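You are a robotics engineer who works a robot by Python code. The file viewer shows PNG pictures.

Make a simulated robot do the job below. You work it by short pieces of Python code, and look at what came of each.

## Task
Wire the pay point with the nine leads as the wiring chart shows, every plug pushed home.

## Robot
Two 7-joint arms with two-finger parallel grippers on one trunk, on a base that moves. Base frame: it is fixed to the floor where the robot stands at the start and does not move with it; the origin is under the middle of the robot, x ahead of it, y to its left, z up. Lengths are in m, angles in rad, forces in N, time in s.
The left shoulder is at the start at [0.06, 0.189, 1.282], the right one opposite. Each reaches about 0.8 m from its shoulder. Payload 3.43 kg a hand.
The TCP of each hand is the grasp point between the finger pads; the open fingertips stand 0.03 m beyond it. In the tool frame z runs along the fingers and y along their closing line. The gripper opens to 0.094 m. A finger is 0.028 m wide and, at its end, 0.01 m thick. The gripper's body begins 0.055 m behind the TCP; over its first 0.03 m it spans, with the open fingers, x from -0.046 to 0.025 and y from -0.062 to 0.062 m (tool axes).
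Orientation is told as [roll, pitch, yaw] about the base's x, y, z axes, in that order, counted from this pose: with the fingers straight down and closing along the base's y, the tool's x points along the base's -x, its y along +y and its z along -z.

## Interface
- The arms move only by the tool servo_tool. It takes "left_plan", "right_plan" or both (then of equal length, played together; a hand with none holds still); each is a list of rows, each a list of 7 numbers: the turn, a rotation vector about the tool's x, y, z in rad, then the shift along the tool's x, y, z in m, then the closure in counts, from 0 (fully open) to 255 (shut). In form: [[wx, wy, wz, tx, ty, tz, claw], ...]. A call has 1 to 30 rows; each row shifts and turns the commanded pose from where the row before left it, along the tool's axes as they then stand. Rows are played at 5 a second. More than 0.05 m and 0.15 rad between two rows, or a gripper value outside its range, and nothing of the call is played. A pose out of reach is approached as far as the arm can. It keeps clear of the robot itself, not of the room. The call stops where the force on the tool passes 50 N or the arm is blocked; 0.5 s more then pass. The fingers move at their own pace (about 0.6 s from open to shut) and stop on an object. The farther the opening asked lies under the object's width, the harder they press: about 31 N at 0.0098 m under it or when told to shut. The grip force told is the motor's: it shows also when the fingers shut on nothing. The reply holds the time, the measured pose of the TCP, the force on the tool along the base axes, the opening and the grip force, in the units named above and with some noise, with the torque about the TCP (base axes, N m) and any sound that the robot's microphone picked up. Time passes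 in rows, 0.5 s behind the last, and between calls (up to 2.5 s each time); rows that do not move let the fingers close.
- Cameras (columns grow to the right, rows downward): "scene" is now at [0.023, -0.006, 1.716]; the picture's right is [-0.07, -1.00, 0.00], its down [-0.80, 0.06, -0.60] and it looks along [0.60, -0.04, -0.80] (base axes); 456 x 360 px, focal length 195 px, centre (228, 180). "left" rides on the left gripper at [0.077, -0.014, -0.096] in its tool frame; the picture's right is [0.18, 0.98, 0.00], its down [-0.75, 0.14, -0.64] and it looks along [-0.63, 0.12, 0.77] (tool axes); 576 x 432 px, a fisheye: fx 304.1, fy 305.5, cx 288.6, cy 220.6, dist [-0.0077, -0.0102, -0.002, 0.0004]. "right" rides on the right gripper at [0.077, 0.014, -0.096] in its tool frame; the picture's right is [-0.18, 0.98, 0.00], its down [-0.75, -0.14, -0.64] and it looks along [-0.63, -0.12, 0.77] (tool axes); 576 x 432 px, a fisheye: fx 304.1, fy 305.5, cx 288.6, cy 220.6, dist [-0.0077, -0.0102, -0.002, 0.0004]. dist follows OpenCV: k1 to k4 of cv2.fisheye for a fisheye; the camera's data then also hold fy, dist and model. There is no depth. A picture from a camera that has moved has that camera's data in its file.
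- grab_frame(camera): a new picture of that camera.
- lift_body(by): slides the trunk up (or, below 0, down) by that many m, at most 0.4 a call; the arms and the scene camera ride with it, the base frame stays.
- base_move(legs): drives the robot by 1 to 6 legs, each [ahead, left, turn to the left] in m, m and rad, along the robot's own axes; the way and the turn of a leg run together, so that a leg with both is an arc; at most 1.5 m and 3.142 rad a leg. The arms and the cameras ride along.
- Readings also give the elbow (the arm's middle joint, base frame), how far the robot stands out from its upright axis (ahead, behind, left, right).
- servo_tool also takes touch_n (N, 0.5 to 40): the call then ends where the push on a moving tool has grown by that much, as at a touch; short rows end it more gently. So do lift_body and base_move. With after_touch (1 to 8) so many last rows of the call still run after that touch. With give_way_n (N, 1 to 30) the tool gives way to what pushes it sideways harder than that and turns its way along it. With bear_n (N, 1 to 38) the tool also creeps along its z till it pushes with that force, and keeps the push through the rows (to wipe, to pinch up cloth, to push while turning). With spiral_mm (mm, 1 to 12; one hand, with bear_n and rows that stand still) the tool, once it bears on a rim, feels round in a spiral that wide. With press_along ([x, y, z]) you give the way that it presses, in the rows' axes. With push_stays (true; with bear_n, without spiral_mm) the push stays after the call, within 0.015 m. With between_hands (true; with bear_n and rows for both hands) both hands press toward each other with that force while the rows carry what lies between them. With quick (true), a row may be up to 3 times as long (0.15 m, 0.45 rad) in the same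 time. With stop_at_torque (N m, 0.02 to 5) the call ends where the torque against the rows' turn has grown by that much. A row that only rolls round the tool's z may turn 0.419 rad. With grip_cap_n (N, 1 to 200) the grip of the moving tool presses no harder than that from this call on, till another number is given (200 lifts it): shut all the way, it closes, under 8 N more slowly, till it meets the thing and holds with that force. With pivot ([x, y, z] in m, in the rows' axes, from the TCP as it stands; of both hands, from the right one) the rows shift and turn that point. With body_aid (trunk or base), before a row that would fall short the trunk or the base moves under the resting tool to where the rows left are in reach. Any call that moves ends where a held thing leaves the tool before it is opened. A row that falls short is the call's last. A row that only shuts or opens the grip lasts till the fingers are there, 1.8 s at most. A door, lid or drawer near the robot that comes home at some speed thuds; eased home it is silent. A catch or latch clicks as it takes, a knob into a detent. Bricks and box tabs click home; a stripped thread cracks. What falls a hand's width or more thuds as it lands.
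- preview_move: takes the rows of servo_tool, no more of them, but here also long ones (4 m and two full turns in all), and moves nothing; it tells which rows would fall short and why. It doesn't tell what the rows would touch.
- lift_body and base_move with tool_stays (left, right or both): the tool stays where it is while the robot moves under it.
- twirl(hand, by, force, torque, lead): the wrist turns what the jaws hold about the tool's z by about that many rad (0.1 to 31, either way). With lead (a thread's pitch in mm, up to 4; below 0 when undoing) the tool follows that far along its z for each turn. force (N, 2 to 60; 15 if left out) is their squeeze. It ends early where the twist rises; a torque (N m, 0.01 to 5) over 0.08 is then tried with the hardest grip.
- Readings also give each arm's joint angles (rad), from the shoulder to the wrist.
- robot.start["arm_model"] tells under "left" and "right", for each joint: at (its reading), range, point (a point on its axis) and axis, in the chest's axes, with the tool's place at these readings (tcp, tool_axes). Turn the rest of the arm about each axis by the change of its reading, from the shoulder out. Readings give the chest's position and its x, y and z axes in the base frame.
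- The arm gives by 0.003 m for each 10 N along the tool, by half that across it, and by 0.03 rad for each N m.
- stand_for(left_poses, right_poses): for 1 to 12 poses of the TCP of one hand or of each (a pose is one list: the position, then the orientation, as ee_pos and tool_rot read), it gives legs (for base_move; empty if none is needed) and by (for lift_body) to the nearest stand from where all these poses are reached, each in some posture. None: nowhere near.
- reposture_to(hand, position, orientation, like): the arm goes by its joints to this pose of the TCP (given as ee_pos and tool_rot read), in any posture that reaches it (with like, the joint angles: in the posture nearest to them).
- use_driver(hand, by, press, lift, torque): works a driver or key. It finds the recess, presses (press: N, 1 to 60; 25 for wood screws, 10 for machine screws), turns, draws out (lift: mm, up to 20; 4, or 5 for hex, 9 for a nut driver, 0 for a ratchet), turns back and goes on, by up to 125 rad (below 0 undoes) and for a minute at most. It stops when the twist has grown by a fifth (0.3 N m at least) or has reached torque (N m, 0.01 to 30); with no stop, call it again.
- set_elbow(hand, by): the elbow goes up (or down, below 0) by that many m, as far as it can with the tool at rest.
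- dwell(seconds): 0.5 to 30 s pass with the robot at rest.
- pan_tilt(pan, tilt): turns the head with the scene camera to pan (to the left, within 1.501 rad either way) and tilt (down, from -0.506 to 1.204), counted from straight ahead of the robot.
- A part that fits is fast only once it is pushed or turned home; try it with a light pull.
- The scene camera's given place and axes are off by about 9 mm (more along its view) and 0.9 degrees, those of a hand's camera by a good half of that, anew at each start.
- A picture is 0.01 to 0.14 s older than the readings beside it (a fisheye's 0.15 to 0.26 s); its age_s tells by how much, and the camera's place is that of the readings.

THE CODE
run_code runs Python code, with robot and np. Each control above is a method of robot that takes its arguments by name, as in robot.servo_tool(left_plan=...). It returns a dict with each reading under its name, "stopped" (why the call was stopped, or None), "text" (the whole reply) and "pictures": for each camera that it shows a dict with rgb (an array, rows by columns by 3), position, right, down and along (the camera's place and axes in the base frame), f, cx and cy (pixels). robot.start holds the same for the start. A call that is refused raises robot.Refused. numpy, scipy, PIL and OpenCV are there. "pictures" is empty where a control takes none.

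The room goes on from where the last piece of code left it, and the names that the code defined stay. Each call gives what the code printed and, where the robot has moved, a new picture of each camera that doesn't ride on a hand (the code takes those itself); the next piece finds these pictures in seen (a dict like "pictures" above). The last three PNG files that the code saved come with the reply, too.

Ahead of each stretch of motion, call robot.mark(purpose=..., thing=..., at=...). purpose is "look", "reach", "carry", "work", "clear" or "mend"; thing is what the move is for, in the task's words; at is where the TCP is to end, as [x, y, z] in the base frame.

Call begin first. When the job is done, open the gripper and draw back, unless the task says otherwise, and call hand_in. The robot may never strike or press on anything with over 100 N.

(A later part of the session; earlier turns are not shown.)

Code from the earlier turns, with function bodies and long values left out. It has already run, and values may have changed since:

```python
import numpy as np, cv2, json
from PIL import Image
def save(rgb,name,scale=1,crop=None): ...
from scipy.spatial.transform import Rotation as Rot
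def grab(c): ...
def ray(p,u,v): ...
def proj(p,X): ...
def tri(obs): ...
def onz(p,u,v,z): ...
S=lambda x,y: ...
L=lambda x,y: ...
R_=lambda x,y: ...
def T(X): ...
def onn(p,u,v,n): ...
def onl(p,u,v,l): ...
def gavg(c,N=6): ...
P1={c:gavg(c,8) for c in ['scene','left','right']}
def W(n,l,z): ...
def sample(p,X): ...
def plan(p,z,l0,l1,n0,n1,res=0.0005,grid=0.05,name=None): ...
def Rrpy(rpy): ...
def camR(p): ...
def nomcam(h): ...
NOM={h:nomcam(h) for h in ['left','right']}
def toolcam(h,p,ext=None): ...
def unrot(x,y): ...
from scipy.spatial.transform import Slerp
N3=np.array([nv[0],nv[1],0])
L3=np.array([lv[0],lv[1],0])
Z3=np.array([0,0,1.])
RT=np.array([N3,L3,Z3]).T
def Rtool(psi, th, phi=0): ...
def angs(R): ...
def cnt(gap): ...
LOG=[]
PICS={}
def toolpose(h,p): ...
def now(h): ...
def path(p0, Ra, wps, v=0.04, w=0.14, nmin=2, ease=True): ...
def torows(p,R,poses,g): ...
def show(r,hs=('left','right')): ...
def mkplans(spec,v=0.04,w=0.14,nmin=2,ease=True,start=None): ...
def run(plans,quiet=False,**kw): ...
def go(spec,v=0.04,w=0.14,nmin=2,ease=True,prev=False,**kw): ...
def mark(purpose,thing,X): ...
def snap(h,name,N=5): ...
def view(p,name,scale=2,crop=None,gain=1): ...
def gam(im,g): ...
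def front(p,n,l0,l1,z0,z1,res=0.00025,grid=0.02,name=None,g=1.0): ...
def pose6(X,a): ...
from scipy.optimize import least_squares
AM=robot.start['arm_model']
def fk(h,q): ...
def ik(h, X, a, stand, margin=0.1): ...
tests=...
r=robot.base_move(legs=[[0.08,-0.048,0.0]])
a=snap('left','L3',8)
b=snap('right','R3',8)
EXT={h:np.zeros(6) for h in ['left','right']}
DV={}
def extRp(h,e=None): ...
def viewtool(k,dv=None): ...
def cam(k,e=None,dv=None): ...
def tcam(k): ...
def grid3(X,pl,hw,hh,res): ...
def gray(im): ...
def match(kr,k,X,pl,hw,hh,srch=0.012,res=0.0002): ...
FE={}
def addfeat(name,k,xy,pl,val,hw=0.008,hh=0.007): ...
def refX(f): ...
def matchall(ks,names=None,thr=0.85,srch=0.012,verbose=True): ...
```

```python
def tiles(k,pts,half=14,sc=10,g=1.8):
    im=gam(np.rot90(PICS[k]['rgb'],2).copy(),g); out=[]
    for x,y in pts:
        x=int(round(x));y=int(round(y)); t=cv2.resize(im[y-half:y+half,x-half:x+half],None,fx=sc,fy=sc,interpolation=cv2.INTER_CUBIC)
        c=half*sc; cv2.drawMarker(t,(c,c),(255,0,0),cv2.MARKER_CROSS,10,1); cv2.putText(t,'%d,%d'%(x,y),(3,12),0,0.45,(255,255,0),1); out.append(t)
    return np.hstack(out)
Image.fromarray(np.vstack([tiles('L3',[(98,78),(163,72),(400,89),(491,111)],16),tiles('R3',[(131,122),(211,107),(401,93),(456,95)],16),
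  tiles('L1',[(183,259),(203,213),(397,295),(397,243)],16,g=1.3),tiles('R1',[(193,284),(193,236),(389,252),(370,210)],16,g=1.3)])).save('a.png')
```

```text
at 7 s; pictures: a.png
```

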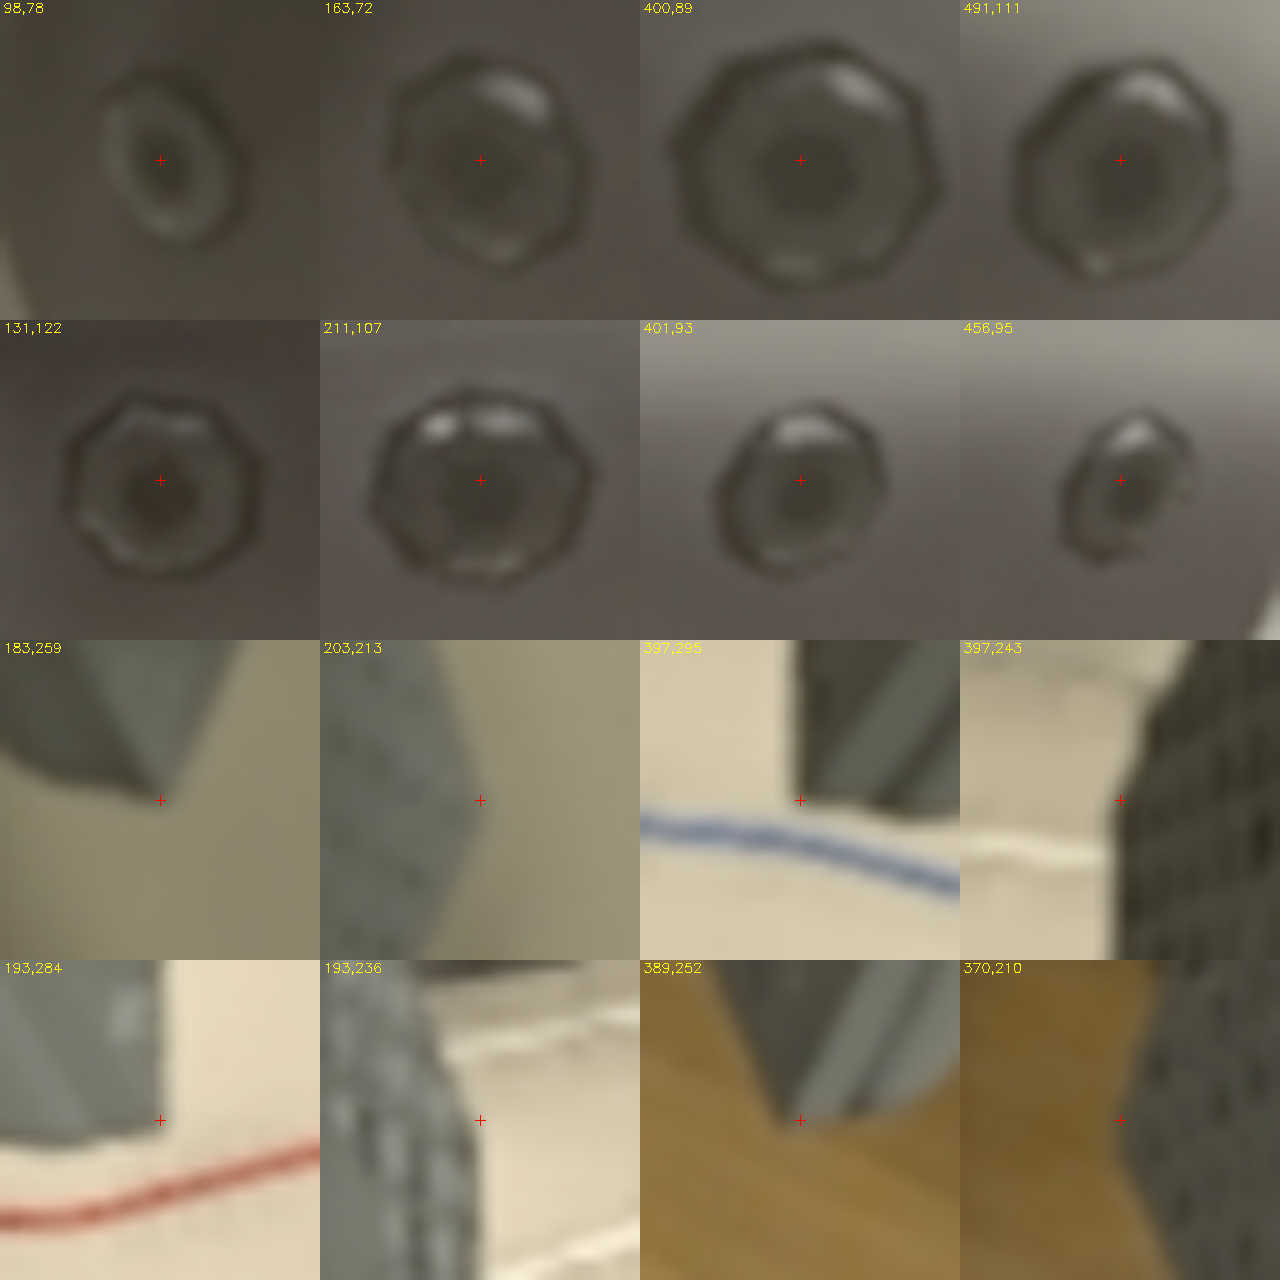

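```python
# gripper-fixed observations: (hand, kind, sign, gap, (x,y) in rotated picture)
GO=[('left','s2',1,0,(98.4,78.6)),('left','s1',1,0,(163.3,73.0)),('left','s1',-1,0,(400.5,89.9)),('left','s2',-1,0,(491.6,112.0)),
('right','s2',1,0,(131.0,123.4)),('right','s1',1,0,(211.1,108.2)),('right','s1',-1,0,(401.4,94.1)),('right','s2',-1,0,(457.1,95.6)),
('left','n',1,.094,(183.8,259.6)),('left','f',1,.094,(203.4,214.0)),('left','n',-1,.094,(396.3,295.3)),('left','f',-1,.094,(396.2,244.5)),
('right','n',1,.094,(193.6,285.0)),('right','f',1,.094,(193.0,238.3)),('right','n',-1,.094,(387.2,253.3)),('right','f',-1,.094,(369.3,212.0))]
GP=np.array([0.025,0.022,-0.06,0.025,0.044,-0.06, 0.0,0.014,0.03,0.0])
def gpoint(gp,kind,s,gap):
    if kind=='s1': return np.array([gp[0],s*gp[1],gp[2]])
    if kind=='s2': return np.array([gp[3],s*gp[4],gp[5]])
    return np.array([gp[9]+(gp[7] if kind=='n' else -gp[7]),s*(gap/2+gp[6]),gp[8]])
from scipy.sparse import lil_matrix
def BA(sp=0.0006,sr=0.0015,verbose=True,useg=1.0):
    global GP
    fs=[n for n,f in FE.items() if len(f['obs'])>=2]
    vs=sorted({k for n in fs for k in FE[n]['obs']})
    x0=np.r_[EXT['left'],EXT['right'],GP,np.concatenate([DV.get(k,np.zeros(6)) for k in vs]),np.concatenate([FE[n]['X'] for n in fs])]
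    iv=22; jf=iv+6*len(vs)
    byv={k:[(i,FE[n]['obs'][k]) for i,n in enumerate(fs) if k in FE[n]['obs']] for k in vs}
    labels=[(k,fs[i]) for k in vs for i,_ in byv[k]]
    def res(x):
        E={'left':x[:6],'right':x[6:12]}; gp=x[12:22]; Xs=x[jf:].reshape(-1,3); out=[]
        for j,k in enumerate(vs):
            c=cam(k,E[PICS[k]['cam']],x[iv+6*j:iv+6*j+6])
            e=(proj(c,Xs[[i for i,_ in byv[k]]])-np.array([u for _,u in byv[k]]))/0.3
            m=np.linalg.norm(e,axis=1,keepdims=True)+1e-9
            out.append((e*np.sqrt(np.log1p(m*m/4)*4)/m).ravel())
        tc={h:toolcam(h,P1[h],extRp(h,E[h])) for h in E}
        for h,kind,s,gap,xy in GO: out.append(useg*(proj(tc[h],gpoint(gp,kind,s,gap))-np.array(unrot(*xy)))/0.6)
        for h in E: out.append(E[h]/np.array([.01]*3+[.006]*3))
        out.append([(gp[6])/0.003,(gp[7]-.014)/0.002,(gp[8]-.03)/0.001,gp[9]/0.0003])
        out.append((x[iv:jf].reshape(-1,6)/np.array([sr]*3+[sp]*3)).ravel())
        return np.concatenate(out)
    s=least_squares(res,x0,method='lm',x_scale=0.001,max_nfev=6000); x=s.x
    EXT['left']=x[:6].copy();EXT['right']=x[6:12].copy();GP=x[12:22].copy()
    for j,k in enumerate(vs): DV[k]=x[iv+6*j:iv+6*j+6].copy()
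    for i,n in enumerate(fs): FE[n]['X']=x[jf+3*i:jf+3*i+3].copy()
    cov=np.linalg.pinv(s.jac.T@s.jac); sd=np.sqrt(np.diag(cov))
    e=s.fun[:2*len(labels)].reshape(-1,2)*0.3
    if verbose:
        print('cost',s.cost,'rms',np.sqrt((e**2).mean()),'bad',[(labels[i],e[i].round(1).tolist()) for i in range(len(labels)) if np.linalg.norm(e[i])>0.8])
        for h,o in (('left',0),('right',6)): print(h,np.rad2deg(EXT[h][:3]).round(2),(EXT[h][3:]*1000).round(1),'sd',np.rad2deg(sd[o:o+3]).round(2),(sd[o+3:o+6]*1000).round(1))
        print('GP',GP,'gres',(s.fun[2*len(labels):2*len(labels)+2*len(GO)]*0.6).round(1))
        for k in vs: print(k,np.rad2deg(DV[k][:3]).round(2),(RT.T@DV[k][3:]*1000).round(1))
        for i,n in enumerate(fs): print(n,T(FE[n]['X']),(sd[jf+3*i:jf+3*i+3]*1000).round(1),len(FE[n]['obs']))
BA()
```

```text
cost 42.64919683109204 rms 0.18557486304939752 bad [(('L1', 'tcard'), [-1.5, -0.2])]
left [-0.07 -0.   -0.36] [-4.4  2.2  8.8] sd [0.07 0.15 0.09] [1.  0.3 2. ]
right [0.05 0.11 0.18] [ 4.5  2.6 -1.2] sd [0.08 0.14 0.08] [1.2 0.4 2.1]
GP [ 0.0248  0.022  -0.0651  0.0249  0.0399 -0.0652  0.0016  0.0137  0.0301  0.    ] gres [-0.2  0.2  0.1  0.   0.1 -0.  -0.1 -0.2 -0.1  0.3  0.1  0.   0.1 -0.  -0.2 -0.3  0.1  0.2 -0.1 -0.4  0.  -0.1  0.3  0.6 -0.1 -0.4  0.2 -0.3 -0.1  0.5 -0.1
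  0. ]
L0 [-0.05 -0.04 -0.  ] [-0.   0.   0.2]
L1 [0.06 0.05 0.07] [-0.3  0.7 -0.4]
L2 [ 0.   -0.02 -0.06] [-0.3 -0.3  0.7]
L3 [-0.  0. -0.] [ 0.2 -0.7 -0.4]
R0 [0.01 0.03 0.  ] [-0.4 -0.4  0. ]
R1 [-0.04 -0.    0.05] [ 0.4  0.5 -0.3]
R2 [0.01 0.01 0.01] [-0.6  0.9  0.7]
R3 [ 0.01 -0.05 -0.07] [ 1.  -0.7 -0.5]
ROU [0.2724 0.309  0.8974] [2.1 0.8 1.8] 2
TER [0.2732 0.2708 0.8982] [1.9 0.8 1.8] 4
r12 [0.272  0.3314 0.8742] [2.  0.8 1.8] 3
rl1 [0.2725 0.2915 0.8739] [1.9 0.8 1.8] 4
rl2 [0.2736 0.2515 0.8737] [2.1 0.9 2. ] 2
bnet [0.2805 0.3916 0.8746] [2.2 0.8 1.9] 3
s19 [0.2813 0.1077 0.8689] [1.9 1.8 2. ] 3
s24 [0.2764 0.0727 0.8732] [2.  2.5 2.3] 3
tnet [0.2655 0.0187 0.8767] [2.4 1.2 2. ] 4
tcard [ 0.268  -0.1026  0.8796] [1.9 0.9 1.8] 5
tprint [ 0.2676 -0.0611  0.8806] [4.5 1.7 3.6] 2
t19 [ 0.2694 -0.0175  0.8783] [7.2 3.5 5.3] 2
tTILL [ 0.2672 -0.0614  0.8968] [4.3 1.7 3.2] 2
tscr [ 0.2679 -0.1418  0.8747] [1.9 1.  1.8] 3
PRI [ 0.27   -0.215   0.8968] [2.2 1.2 2. ] 2
NTER [ 0.2712 -0.2502  0.8953] [2.2 1.6 2.2] 2
p24 [ 0.2699 -0.2118  0.8735] [2.2 1.2 2.1] 2
pdata [ 0.2711 -0.2522  0.8722] [2.2 1.5 2.3] 2
sin [ 0.3009 -0.412   0.8744] [1.6 1.  1.8] 3
w1loop [0.2077 0.1721 0.823 ] [1.8 1.2 2.2] 2
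k2w2 [ 0.2084 -0.2181  0.8261] [1.7 1.  1.9] 3
w2loop [ 0.2483 -0.1739  0.8253] [2.1 1.  2.2] 2
b1loop [0.1113 0.1756 0.8227] [1.7 0.9 2.1] 3
kx [ 0.1499 -0.0607  0.8233] [1.9 0.9 2. ] 4
redloop [ 0.1185 -0.4235  0.8213] [1.7 0.9 1.9] 4
at 7 s; pictures: none, as the robot has not moved
```

```python
# finger profile in the plane x=+0.012 of the tool
def toolplane(k,ax,val,r1,r2,res=0.0002,g=1.5):
    p=tcam(k); a=np.arange(r1[0],r1[1],res*np.sign(r1[1]-r1[0])); b=np.arange(r2[0],r2[1],res*np.sign(r2[1]-r2[0]))
    A,B=np.meshgrid(a,b); V=np.full_like(A,val)
    X=np.stack([V,A,B],-1) if ax=='x' else np.stack([A,V,B],-1) if ax=='y' else np.stack([B,A,V],-1)
    im=gam(sample(p,X),g).copy()
    for t in np.arange(-0.2,0.2,0.01):
        i=int(round((t-r1[0])/(a[1]-a[0]))); j=int(round((t-r2[0])/(b[1]-b[0])))
        if 0<=i<len(a): cv2.line(im,(i,0),(i,8),(255,255,0),1); cv2.putText(im,'%d'%round(t*1000),(i-8,20),0,0.4,(255,0,255),1)
        if 0<=j<len(b): cv2.line(im,(0,j),(8,j),(255,255,0),1); cv2.putText(im,'%d'%round(t*1000),(10,j+4),0,0.4,(255,0,255),1)
    return im
Image.fromarray(toolplane('R1','x',0.012,(0.09,-0.09),(-0.08,0.04),0.00015)).save('a.png')
im1=plan(cam('L3'),0.826,0.16,-0.02,0.16,0.30,res=0.00025,grid=0.02)
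im2=plan(cam('R3'),0.826,0.10,-0.08,0.16,0.30,res=0.00025,grid=0.02)
Image.fromarray(np.hstack([im1,im2])).save('b.png')
plan(cam('R3'),0.826,-0.15,-0.47,0.13,0.32,res=0.00025,grid=0.02,name='c.png');
```

```text
at 7 s; pictures: a.png, b.png, c.png
```

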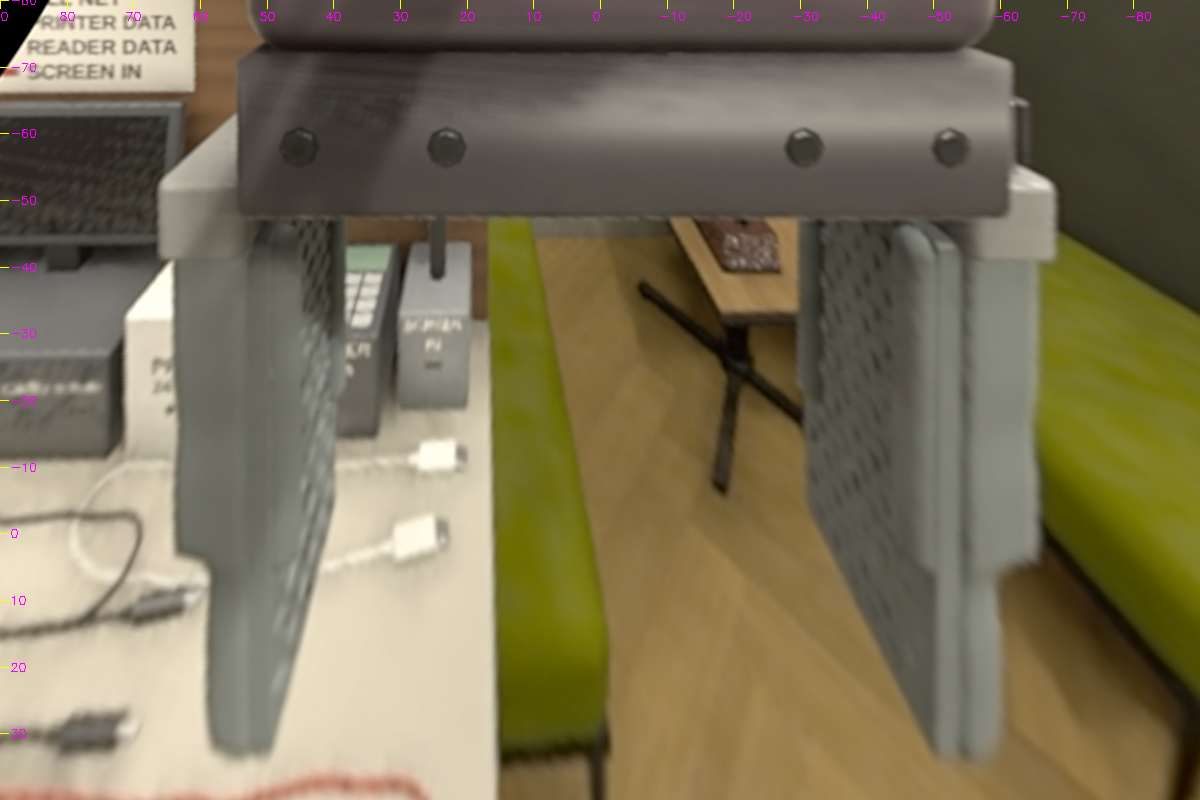

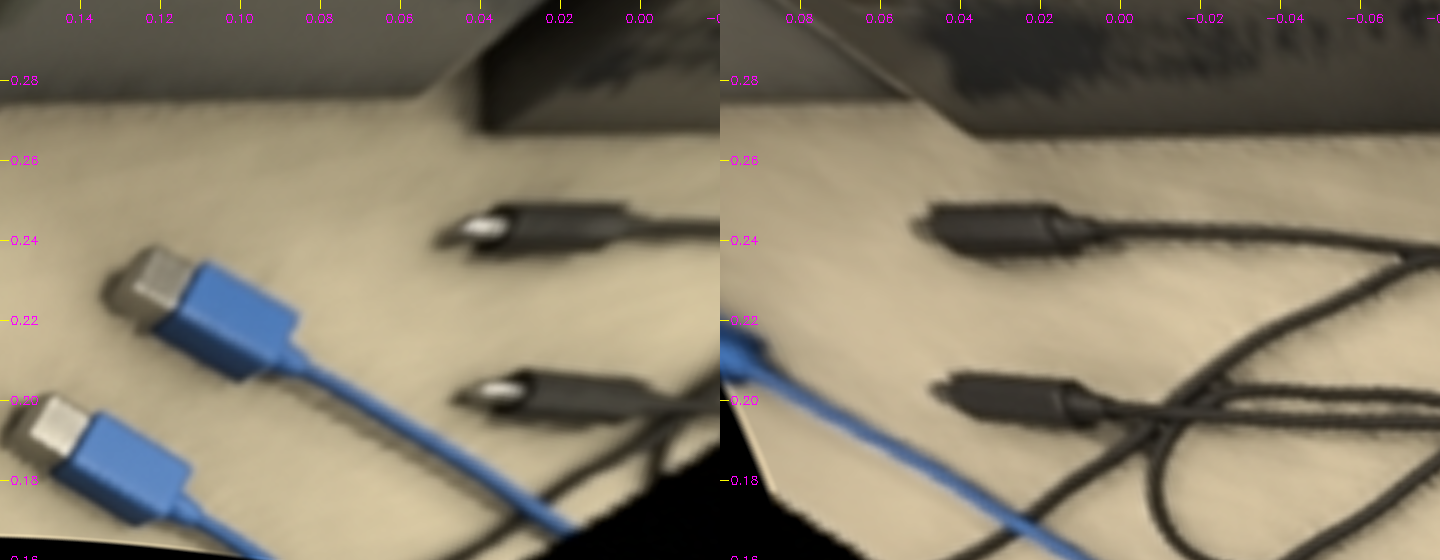

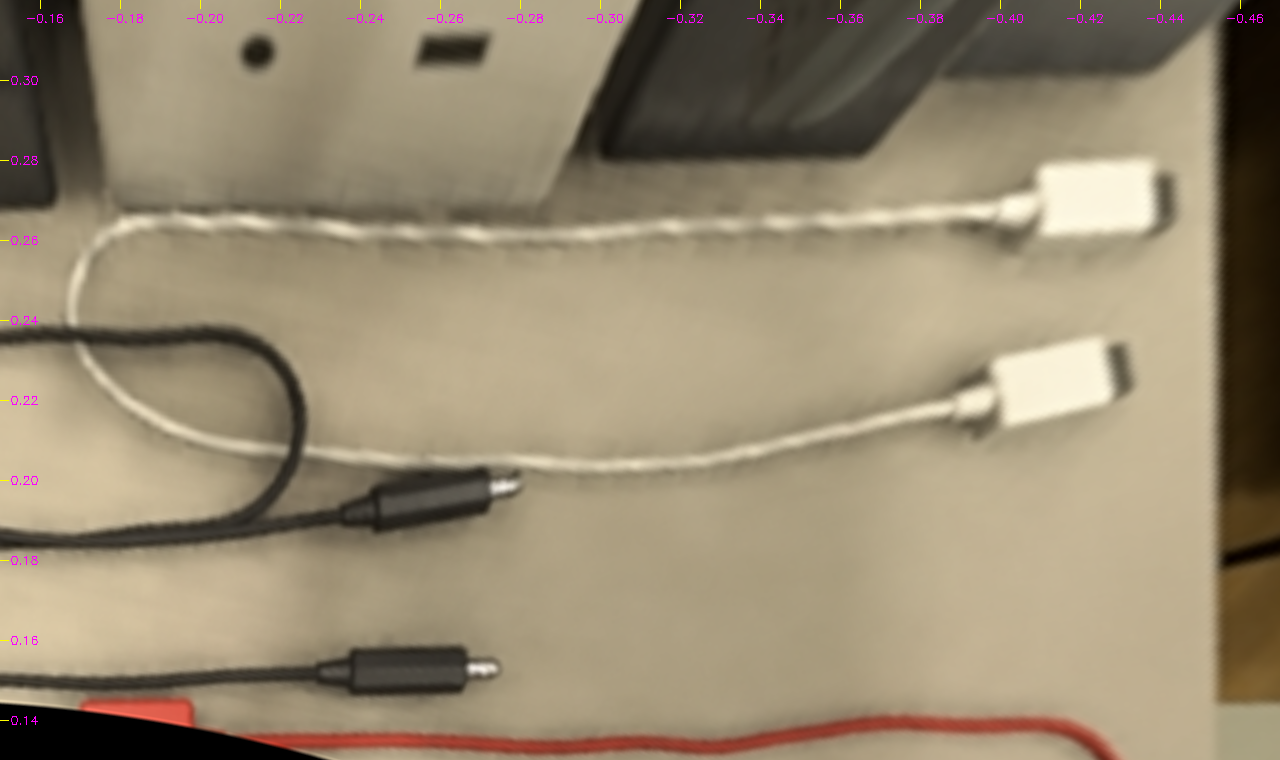

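```python
S1=lambda x,y:(P1['scene'],100+x/5-.5,50+y/5-.5)
for a,b in [((1095,575),(935,515)),((1198,593),(1023,510)),((1072,632),(922,565)),((1172,652),(1005,560)),((643,468),(521,520)),((858,510),(724,512)),((275,495),(152,635))]:
    print(T(tri([S(*a),S1(*b)])[0]))
def U(k,x,y): return (cam(k),*unrot(x/2,y/2))
print('till screen BL',T(tri([U('R3',57,378),U('R1',45,385)])[0]))
print('disc top front',T(tri([U('L1',622,316),S1(158,660)])[0]))
print('disc bottom front',T(onz(*U('L2',463,303),0.904)))
ims=[front(cam('L3'),0.273,0.36,0.04,0.84,0.89,g=1.3,grid=0.01),front(cam('R3'),0.2675,0.04,-0.28,0.84,0.89,g=1.6,grid=0.01),front(cam('R2'),0.2675,0.04,-0.28,0.84,0.89,g=1.6,grid=0.01)]
Image.fromarray(np.vstack([i[:200,:1280] for i in ims])).save('a.png')
```

```text
[ 0.3527 -0.371   1.0394]
[ 0.3376 -0.4483  1.0548]
[ 0.3404 -0.3688  0.9824]
[ 0.3349 -0.4505  0.9884]
[0.3785 0.0293 1.0382]
[ 0.3694 -0.1673  1.0441]
[0.3407 0.4063 0.9463]
till screen BL [0.3368 0.0317 0.939 ]
disc top front [0.3297 0.4113 0.9142]
disc bottom front [0.2982 0.4026 0.904 ]
at 7 s; pictures: a.png
```

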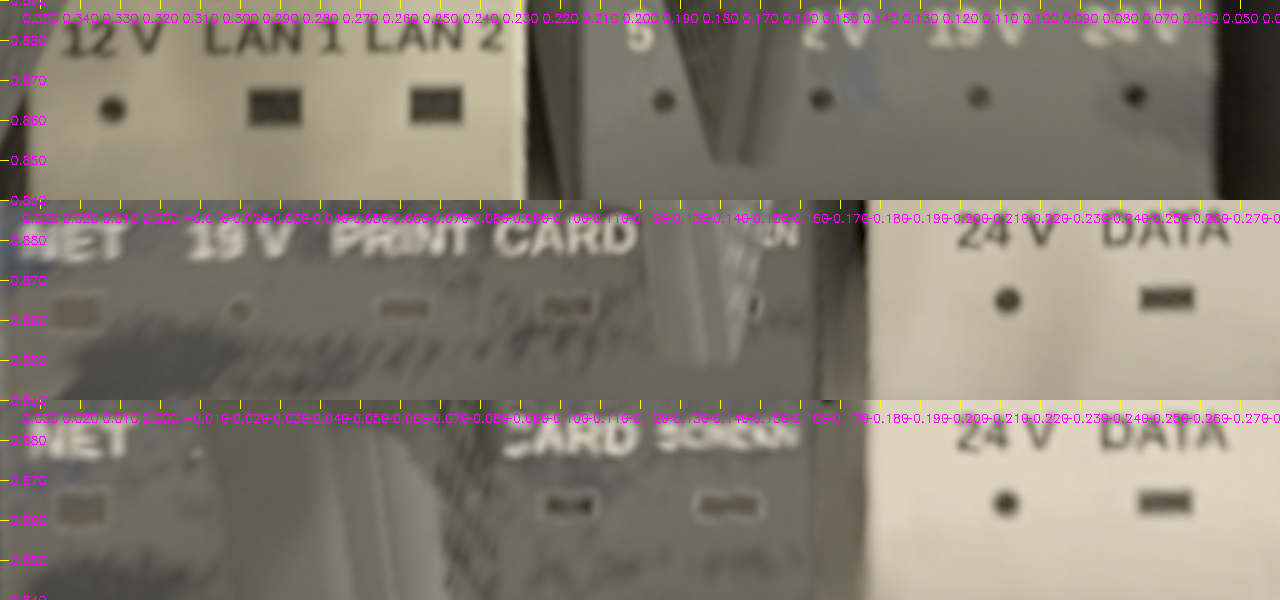

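```python
ZT=0.821; PSI=0.6
def grasp(Fn,Fl,psi,th,phi=0,gap=0.02,hc=0.005,back=0.004,clr=0.0005,zt=None):
    zt=ZT if zt is None else zt
    R=Rtool(psi,th,phi); a=np.cos(np.deg2rad(psi))*N3+np.sin(np.deg2rad(psi))*L3
    up=np.cross(a,R[:,1]); Fp=W(Fn,Fl,zt+hc)
    tip=Fp-a*(back+0.014*np.cos(np.deg2rad(th)))
    low=min((tip+sx*0.014*R[:,0]+sy*(gap/2+0.008)*R[:,1])[2] for sx in(-1,1) for sy in(-1,1))
    tip=tip+up*(zt+clr-low)/up[2]
    return tip-0.03*R[:,2]
def ramp(g0,g1,f0=0.0,f1=0.7):
    return lambda n:[float(g0+(g1-g0)*np.clip(((i+1)/n-f0)/(f1-f0),0,1)) for i in range(n)]
G=grasp(0.2255,-0.424,-79,10); print(T(G))
mark('reach','white lead plug',G)
go({'right':([(G+[0,0,0.035],(-79,10))],ramp(0,cnt(0.032)))},v=0.035)
a=snap('right','R4',8); view(a,'a.png',2,gain=1.2)
plan(cam('R4'),0.829,-0.35,-0.48,0.18,0.30,res=0.000125,grid=0.01,name='b.png');
```

```text
[ 0.2211 -0.4014  0.8535]
right pos [ 0.221  -0.4008  0.8864] ang [-78.7   9.7  -0.2] F [-0.1 -0.3  0. ] gap 0.032 grip 0.1 q [0.253, 1.339, -0.162, 1.759, 2.276, -0.202, -1.175]
t 10.3 stopped None ["right joints allow a turn about the tool's z of: [4.538, -1.745]"]
  err right [ 0.84 -1.64 -2.64] [ 0.26 -0.33 -0.15]
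at 10 s; pictures: scene, a.png, b.png
```

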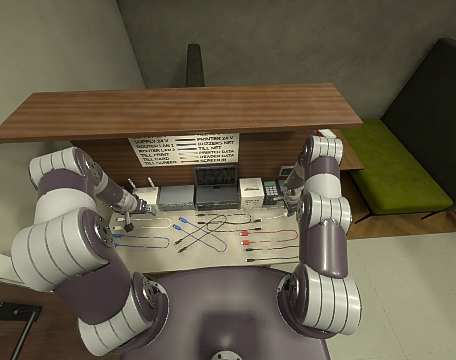

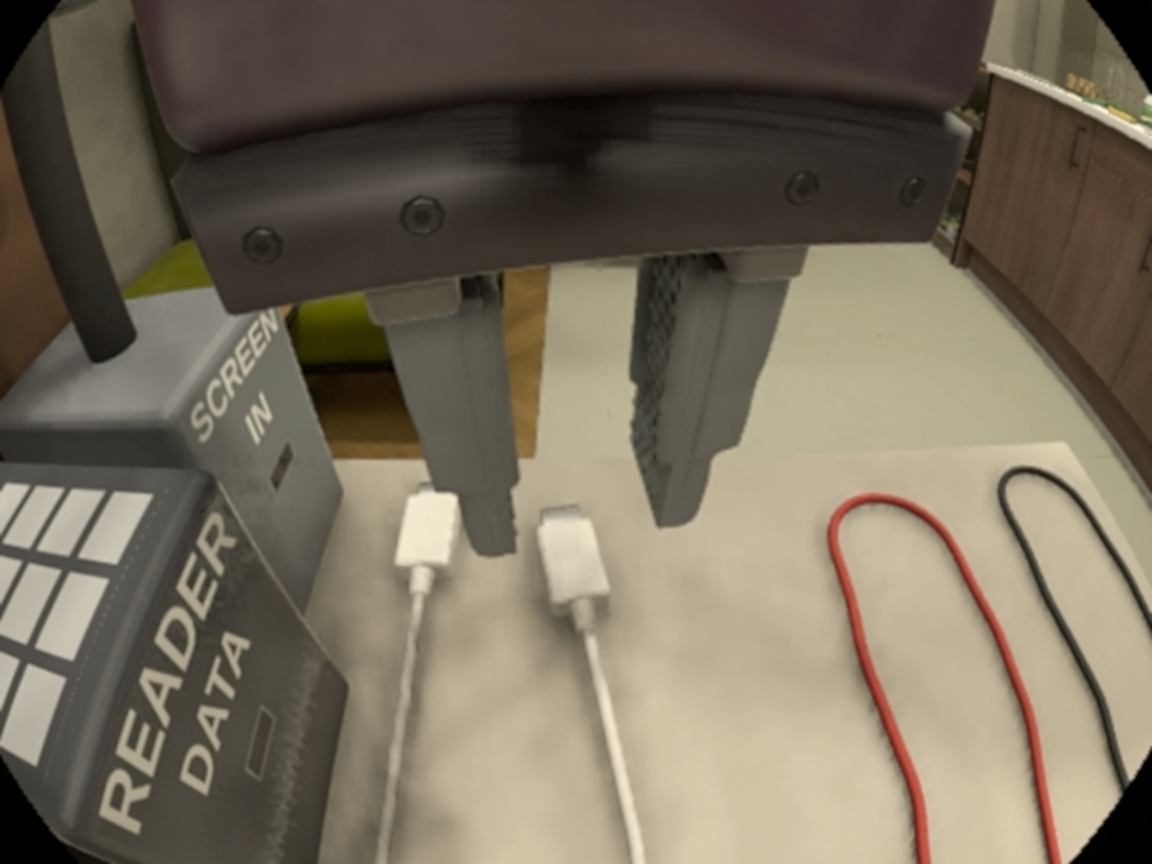

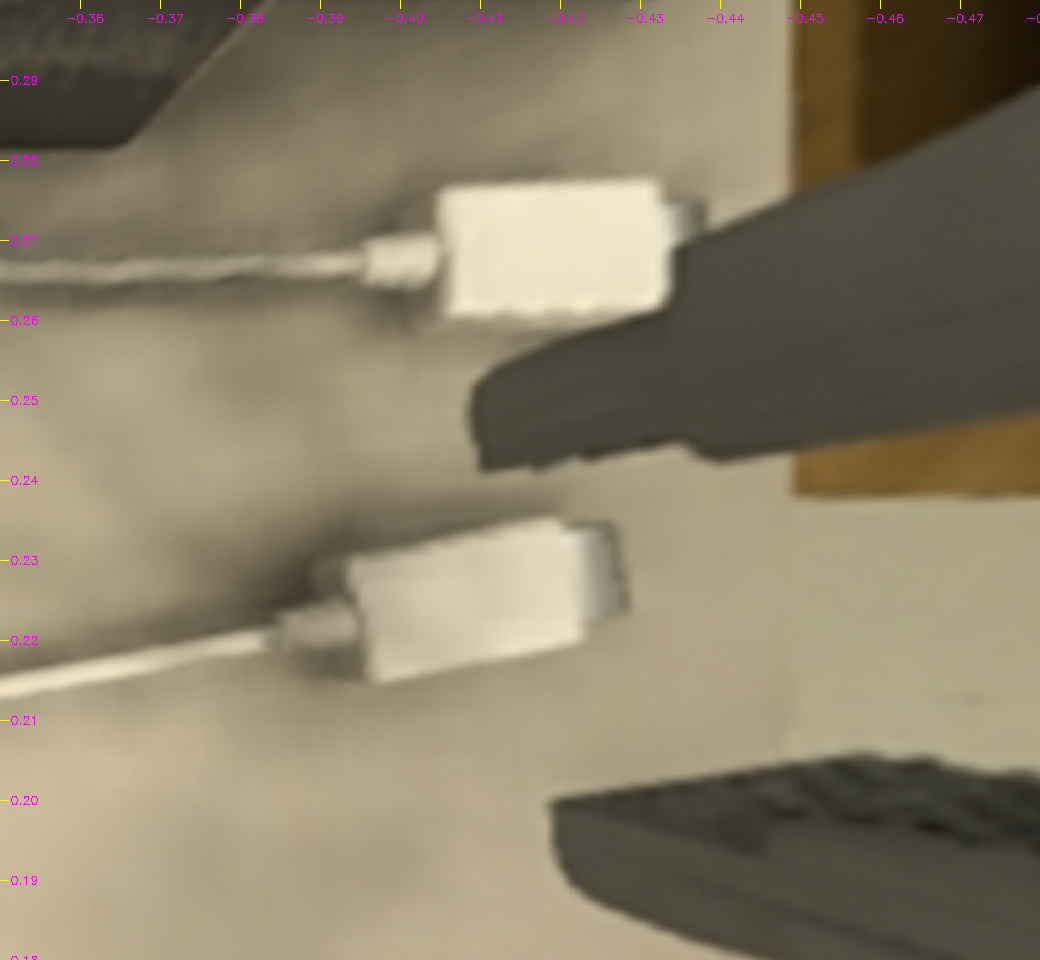

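```python
addfeat('w2a','R4',(428,528),'t',.830,.018,.011)
addfeat('w2b','R4',(572,557),'t',.830,.02,.013)
addfeat('k4loop','R4',(1030,478),'t',.822,.018,.028)
addfeat('READER','R1',(372,394),'f',.284,.006,.007)
FE.pop('READER')
matchall(['R0','R1','R2','R3'],['w2a','w2b','k4loop'],thr=0.8)
matchall(['R4'],['sin','redloop'],thr=0.8)
FE['tcard']['obs'].pop('L1',None)
GO+=[('right','n',1,.032,(258,275.7)),('right','n',-1,.032,(329.3,263.3)),('right','f',-1,.032,(315.5,220))]
BA()
Image.fromarray(tiles('R4',[(258,276),(329,263),(315,220)],16,g=1.3)).save('a.png')
plan(cam('R4'),0.830,-0.35,-0.48,0.18,0.30,res=0.000125,grid=0.01,name='b.png')
Image.fromarray(np.vstack([front(cam('R4'),0.284,-0.29,-0.45,0.81,0.91,res=0.0002,grid=0.01,g=1.5),front(cam('R4'),0.301,-0.29,-0.45,0.81,0.91,res=0.0002,grid=0.01,g=1.5)])).save('c.png')
```

```text
w2a ['R0:0.93', 'R1:0.91', 'R2:0.94', 'R3:0.93']
w2b []
k4loop ['R0:0.91', 'R1:0.91']
sin ['R4:0.97']
redloop ['R4:0.96']
cost 42.02372521575622 rms 0.14957902760226366 bad []
left [-0.07 -0.1  -0.35] [-4.8  2.3 10. ] sd [0.07 0.11 0.09] [0.5 0.2 1. ]
right [0.04 0.06 0.2 ] [4.1 2.5 0. ] sd [0.07 0.1  0.08] [0.5 0.2 1. ]
GP [ 0.0248  0.0218 -0.0642  0.0249  0.0396 -0.0643  0.0012  0.0136  0.0302  0.    ] gres [-0.1  0.1  0.2 -0.   0.1 -0.  -0.1 -0.2 -0.1  0.3  0.1  0.1  0.2  0.  -0.1 -0.2  0.   0.3 -0.1 -0.5 -0.1  0.   0.2  0.6 -0.  -0.   0.2 -0.1  0.   0.9 -0.
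  0.2 -0.1 -0.4  0.1 -0.7 -0.2 -0.2]
L0 [-0.04 -0.03 -0.01] [-0.1  0.   0.2]
L1 [0.06 0.05 0.07] [-0.3  0.7 -0.4]
L2 [ 0.   -0.02 -0.06] [-0.3 -0.3  0.5]
L3 [-0.  0. -0.] [ 0.3 -0.8 -0.4]
R0 [-0.01  0.04 -0.02] [-0.6 -1.   0.1]
R1 [-0.04 -0.01  0.04] [ 0.6  0.7 -0.4]
R2 [-0.01 -0.02  0.  ] [-0.5  1.   0.6]
R3 [ 0.06 -0.06 -0.04] [ 1.4 -0.6 -0.8]
R4 [0.02 0.02 0.01] [-0.6  0.3  0.7]
ROU [0.2736 0.3091 0.8963] [1.5 0.6 1.4] 2
TER [0.2745 0.2709 0.8971] [1.2 0.6 1.3] 4
r12 [0.2732 0.3316 0.8731] [1.3 0.6 1.4] 3
rl1 [0.2739 0.2916 0.8727] [1.2 0.6 1.4] 4
rl2 [0.2749 0.2516 0.8726] [1.5 0.8 1.6] 2
bnet [0.2819 0.3919 0.8734] [1.5 0.6 1.5] 3
s19 [0.2819 0.108  0.8683] [1.4 1.7 1.7] 3
s24 [0.2775 0.0726 0.8722] [1.4 2.4 2. ] 3
tnet [0.2666 0.0187 0.8757] [1.9 1.  1.6] 4
tcard [ 0.2691 -0.1026  0.8785] [1.2 0.6 1.3] 4
tprint [ 0.269  -0.0608  0.8793] [4.3 1.6 3.4] 2
t19 [ 0.2711 -0.0169  0.8767] [7.1 3.4 5.2] 2
tTILL [ 0.2686 -0.0612  0.8955] [4.1 1.5 3. ] 2
tscr [ 0.2691 -0.1418  0.8737] [1.2 0.6 1.3] 3
PRI [ 0.2706 -0.2149  0.8961] [1.6 1.  1.6] 2
NTER [ 0.2715 -0.25    0.8947] [1.6 1.3 1.7] 2
p24 [ 0.2705 -0.2118  0.8727] [1.5 0.9 1.7] 2
pdata [ 0.2715 -0.252   0.8716] [1.6 1.3 1.8] 2
sin [ 0.3026 -0.4121  0.872 ] [0.6 0.7 1.1] 4
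w1loop [0.2089 0.172  0.8217] [1.  1.1 1.8] 2
k2w2 [ 0.2095 -0.2181  0.825 ] [0.7 0.6 1.4] 3
w2loop [ 0.2492 -0.1738  0.8245] [1.3 0.7 1.8] 2
b1loop [0.1124 0.1755 0.8213] [0.8 0.8 1.4] 3
kx [ 0.1512 -0.0606  0.8219] [0.9 0.6 1.4] 4
redloop [ 0.12   -0.424   0.8192] [0.5 0.5 1.1] 5
w2a [ 0.2678 -0.4188  0.8292] [0.5 0.6 1.2] 5
k4loop [ 0.0407 -0.4401  0.8193] [0.6 0.5 1.2] 3
at 10 s; pictures: a.png, b.png, c.png
```

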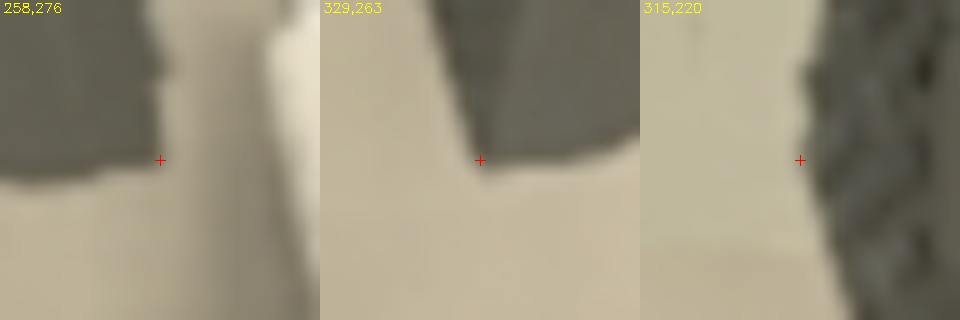

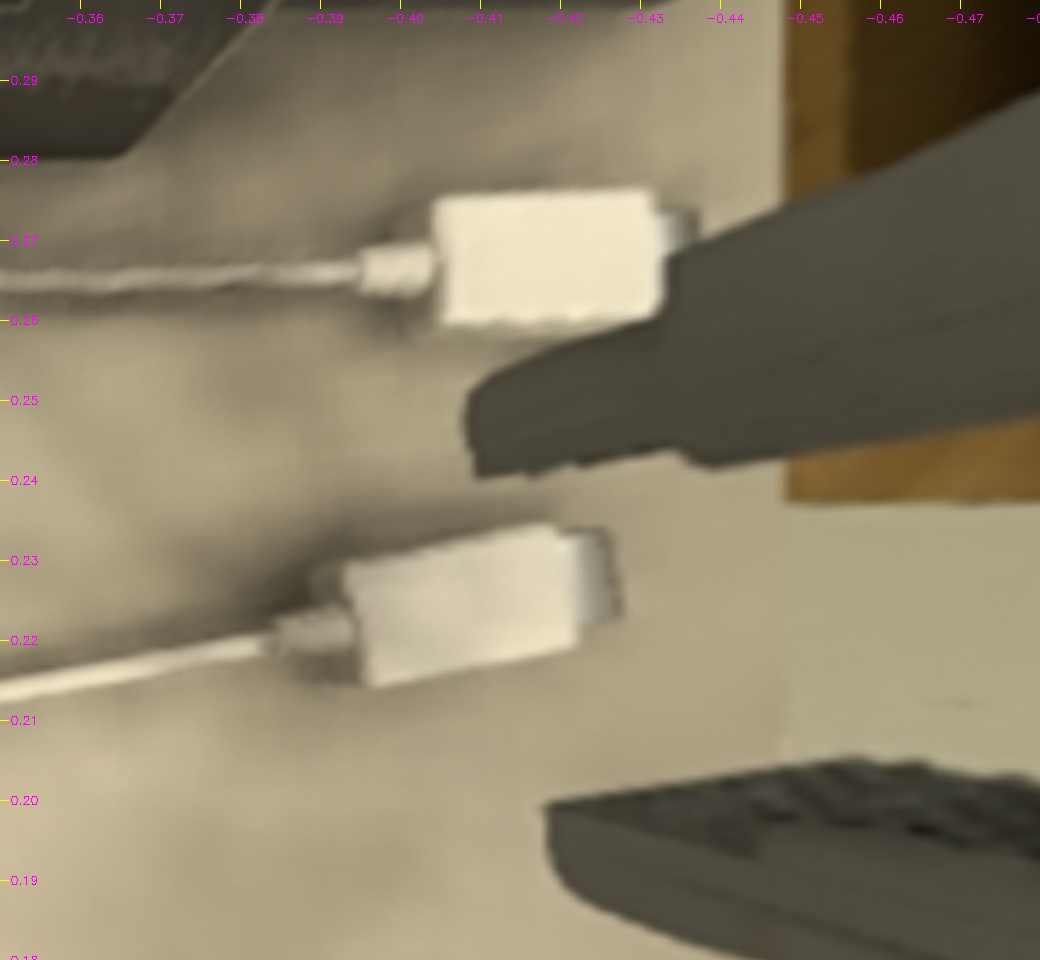

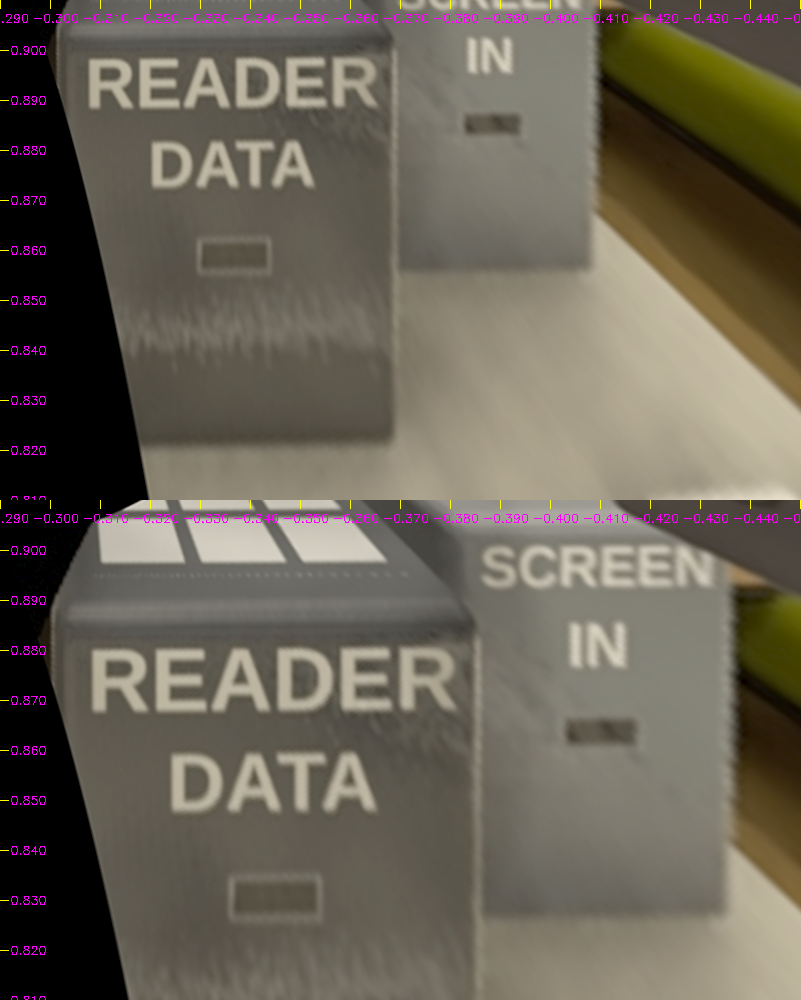

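```python
ZT=0.819
G=grasp(0.2271,-0.4214,-78.1,10,gap=0.028); Rg=Rtool(-78.1,10)
p0,Ra=viewtool('R4'); print(T(p0),T(G))
sl=Slerp([0,1],Rot.from_matrix([Ra,Rg]))
top=G+[0,0,0.004]
poses=[(p0+(top-p0)*f,sl(f).as_matrix()) for f in (0.25,0.5,0.75,1.0)]+[(top-np.array([0,0,0.001*i]),Rg) for i in range(1,10)]
rows=torows(p0,Ra,poses,[cnt(0.032)]*len(poses))
r=run({'right_plan':rows},touch_n=2.5)
a=snap('right','R5',5); p,R=viewtool('R5'); print(T(p),angs(R),'low',min((p+sx*0.014*R[:,0]+0.03*R[:,2])[2] for sx in (-1,1)))
view(a,'a.png',3,(120,130,460,380),gain=1.1)
```

```text
[ 0.2214 -0.4028  0.8865] [ 0.2224 -0.3989  0.8515]
right pos [ 0.2234 -0.397   0.8508] ang [-78.2  10.4  -0.1] F [ 0.  -0.6 -0.3] gap 0.032 grip 0.1 q [0.237, 1.428, -0.134, 1.662, 2.136, -0.194, -1.028]
t 13.2 stopped stopped in row 10 (right hand): the force on the tool changed by as much as was asked; the commanded pose now lies on the row's line, as far along as the tool got ["right joints allow a turn about the tool's z of: [4.538, -1.92]", "stopped in row 10 (right hand): the force on the tool changed by as much as was asked; the commanded pose now lies on the row's line, as far along as the tool got"]
[ 0.2233 -0.3989  0.8523] [-78.2264  10.3112  -0.0328] low 0.8203195442796618
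at 13 s; pictures: scene, a.png
```

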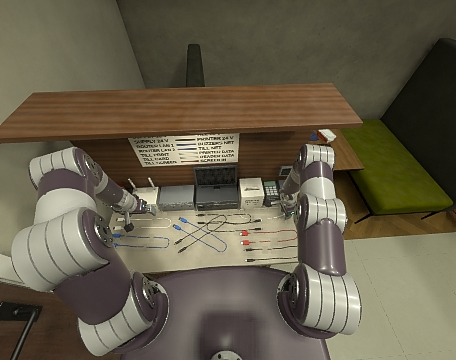

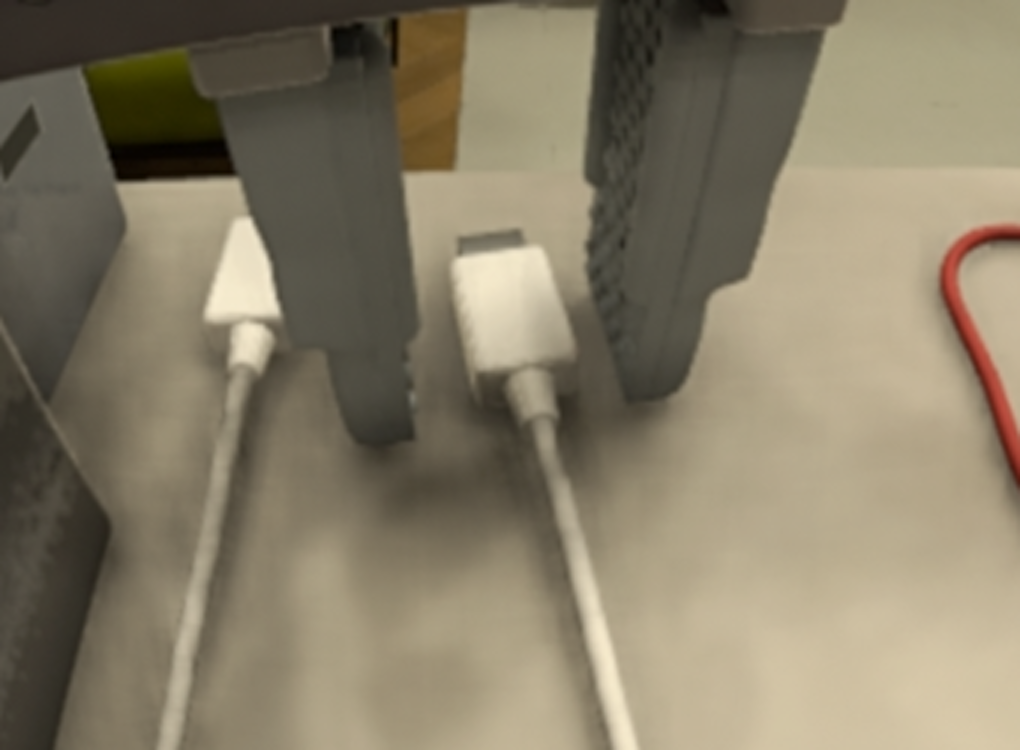

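```python
ZT=0.8198
def rel(h,dT,g,n=1,R=None):
    R=now(h)[1] if R is None else R
    d=R.T@(RT@np.array(dT,float))/n
    return [[0,0,0,float(d[0]),float(d[1]),float(d[2]),float(g)]]*n
mark('reach','white lead plug',p)
r=run({'right_plan':rel('right',(0,0,0.0004),cnt(0.026))+rel('right',(0,0,0),255)})
a=snap('right','R6',5); p,R=viewtool('R6'); print(T(p),angs(R))
view(a,'a.png',5,(200,150,400,330),gain=1.1)
```

```text
right pos [ 0.2222 -0.3968  0.8534] ang [-78.3  10.5   0.2] F [-0.1 -0.9 -0.2] gap 0.0159 grip 30.9 q [0.237, 1.417, -0.122, 1.669, 2.075, -0.185, -0.965]
t 15.1 stopped None ["right joints allow a turn about the tool's z of: [4.538, -1.92]"]
[ 0.2221 -0.3975  0.8536] [-78.2286  10.3837   0.2546]
at 16 s; pictures: scene, a.png
```

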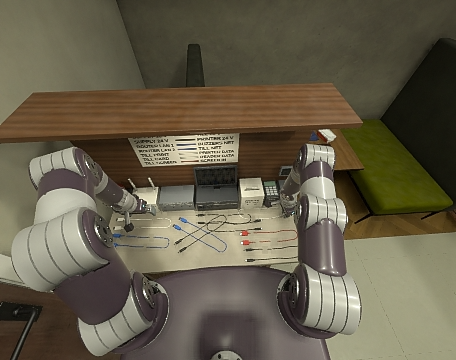

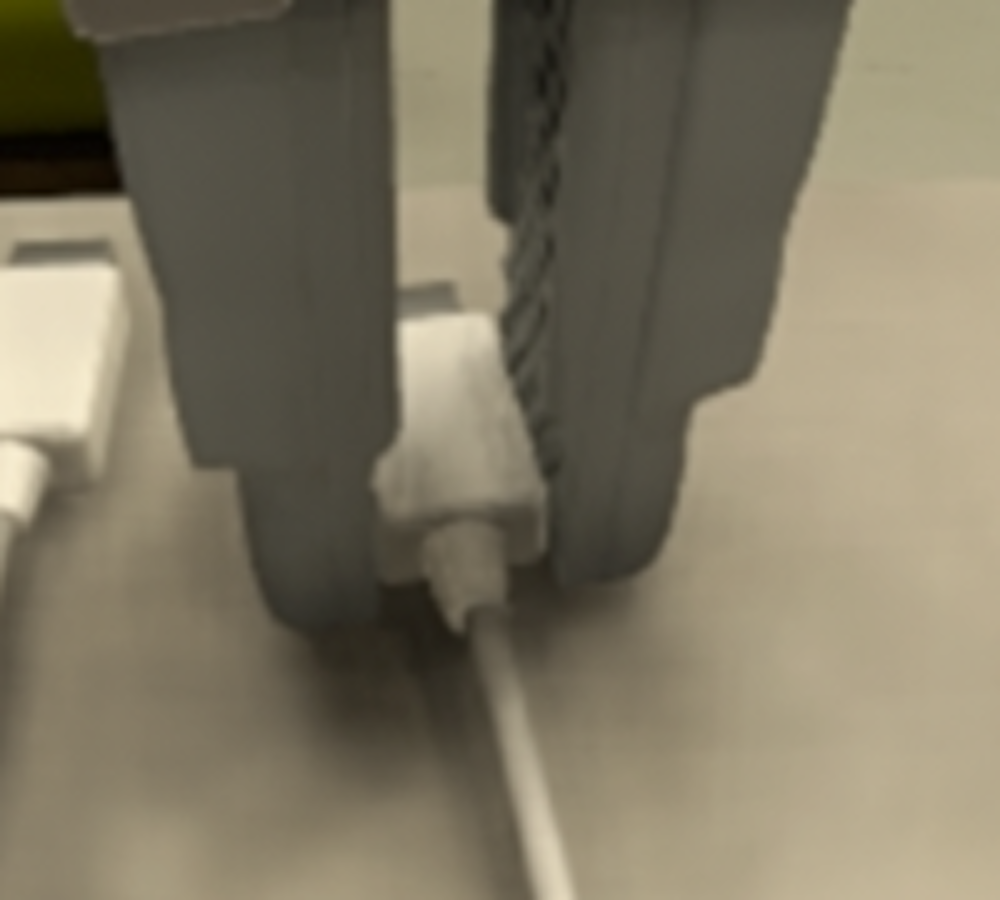

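```python
# plug kinds: body width, height, length, nose width, height, length
KIND={'usb':dict(w=.016,h=.009,L=.028,nw=.012,nh=.0045,nl=.009),'dc':dict(w=.011,h=.010,L=.028,nw=.0055,nh=.0055,nl=.009),
      'rj':dict(w=.016,h=.014,L=.028,nw=.0117,nh=.008,nl=.012),'hdmi':dict(w=.021,h=.010,L=.028,nw=.014,nh=.0045,nl=.009)}
def plugframe(th):
    t=np.deg2rad(th); a=np.array([-np.cos(t),0,np.sin(t)]); up=np.array([-np.sin(t),0,-np.cos(t)]); return a,up
def nominalF(th,kind,back=0.004,clr=0.0005):
    a,up=plugframe(th); t=np.deg2rad(th)
    return np.array([0,0,0.03])+a*(back+0.014*np.cos(t))+up*(KIND[kind]['h']/2-clr-0.014*np.sin(t))
def boxlines(c,a,y,up,L,w,h):
    P=[c+a*L*i+y*w*(j-.5)+up*h*(k-.5) for i in(0,1) for j in(0,1) for k in(0,1)]
    return [(P[i],P[j]) for i in range(8) for j in range(i+1,8) if bin(i^j).count('1')==1]
def zoomdraw(k,c,half,sc,lines,g=1.3):
    im=gam(np.rot90(PICS[k]['rgb'],2).copy(),g); x0=int(c[0]-half[0]);y0=int(c[1]-half[1])
    t=cv2.resize(im[y0:y0+2*half[1],x0:x0+2*half[0]],None,fx=sc,fy=sc,interpolation=cv2.INTER_CUBIC); raw=t.copy()
    for pc,ls,col in lines:
        for A,B in ls:
            uv=proj(pc,np.linspace(A,B,5)); xy=(np.c_[575.5-uv[:,0]-x0,431.5-uv[:,1]-y0]*sc-.5)
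            cv2.polylines(t,[np.round(xy*16).astype(np.int32)],False,col,1,cv2.LINE_AA,4)
    return raw,t,(x0,y0)
def pluglines(F,th,kind):
    K=KIND[kind]; a,up=plugframe(th); y=np.array([0,1.,0])
    return boxlines(F,-a,y,up,K['L'],K['w'],K['h']),boxlines(F,a,y,up,K['nl'],K['nw'],K['nh'])
HOLD={'right':dict(F=nominalF(10.3,'usb',back=0.005),th=10.3,kind='usb')}
H=HOLD['right']; b,nz=pluglines(H['F'],H['th'],H['kind'])
raw,t,o=zoomdraw('R6',(292,235),(36,45),9,[(tcam('R6'),b,(255,0,0)),(tcam('R6'),nz,(0,0,255))])
Image.fromarray(np.hstack([raw,t])).save('a.png')
SOCK={'TILL CARD':(0.2690,-0.1022,0.8622)}
def inspose(h,sock,stand,psi=None):
    H=HOLD[h]; psi=PSI if psi is None else psi; R=Rtool(psi,H['th']); a,up=plugframe(H['th'])
    return W(*sock)-R@(H['F']+a*(KIND[H['kind']]['nl']+stand)),(psi,H['th'])
X,A=inspose('right',SOCK['TILL CARD'],0.012); print(T(X))
mark('carry','white lead plug to TILL CARD',X)
p,R=now('right'); tp=T(p)
go({'right':([(W(tp[0]-0.004,tp[1]+0.012,tp[2]+0.03),(-76,10.3)),(W(0.195,-0.27,0.905),(-35,10.3)),(X-N3*0.018+L3*-0.025+Z3*0.006,(-3,10.3)),(X,A)],255)},v=0.035)
a=snap('right','R7',8); view(a,'b.png',2,gain=1.3)
```

```text
[ 0.2239 -0.1027  0.8902]
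right pos [ 0.2244 -0.1028  0.8919] ang [ 0.4 10.3  0.1] F [ 0.3 -0.5  0.2] gap 0.0159 grip 30.3 q [-0.421, 1.374, -0.208, 1.796, 1.742, -0.07, -1.337]
t 19.5 stopped None ["right joints allow a turn about the tool's z of: [4.712, -1.571]"]
  err right [1.49 1.06 0.92] [-0.19 -0.03  0.13]
at 20 s; pictures: scene, a.png, b.png
```

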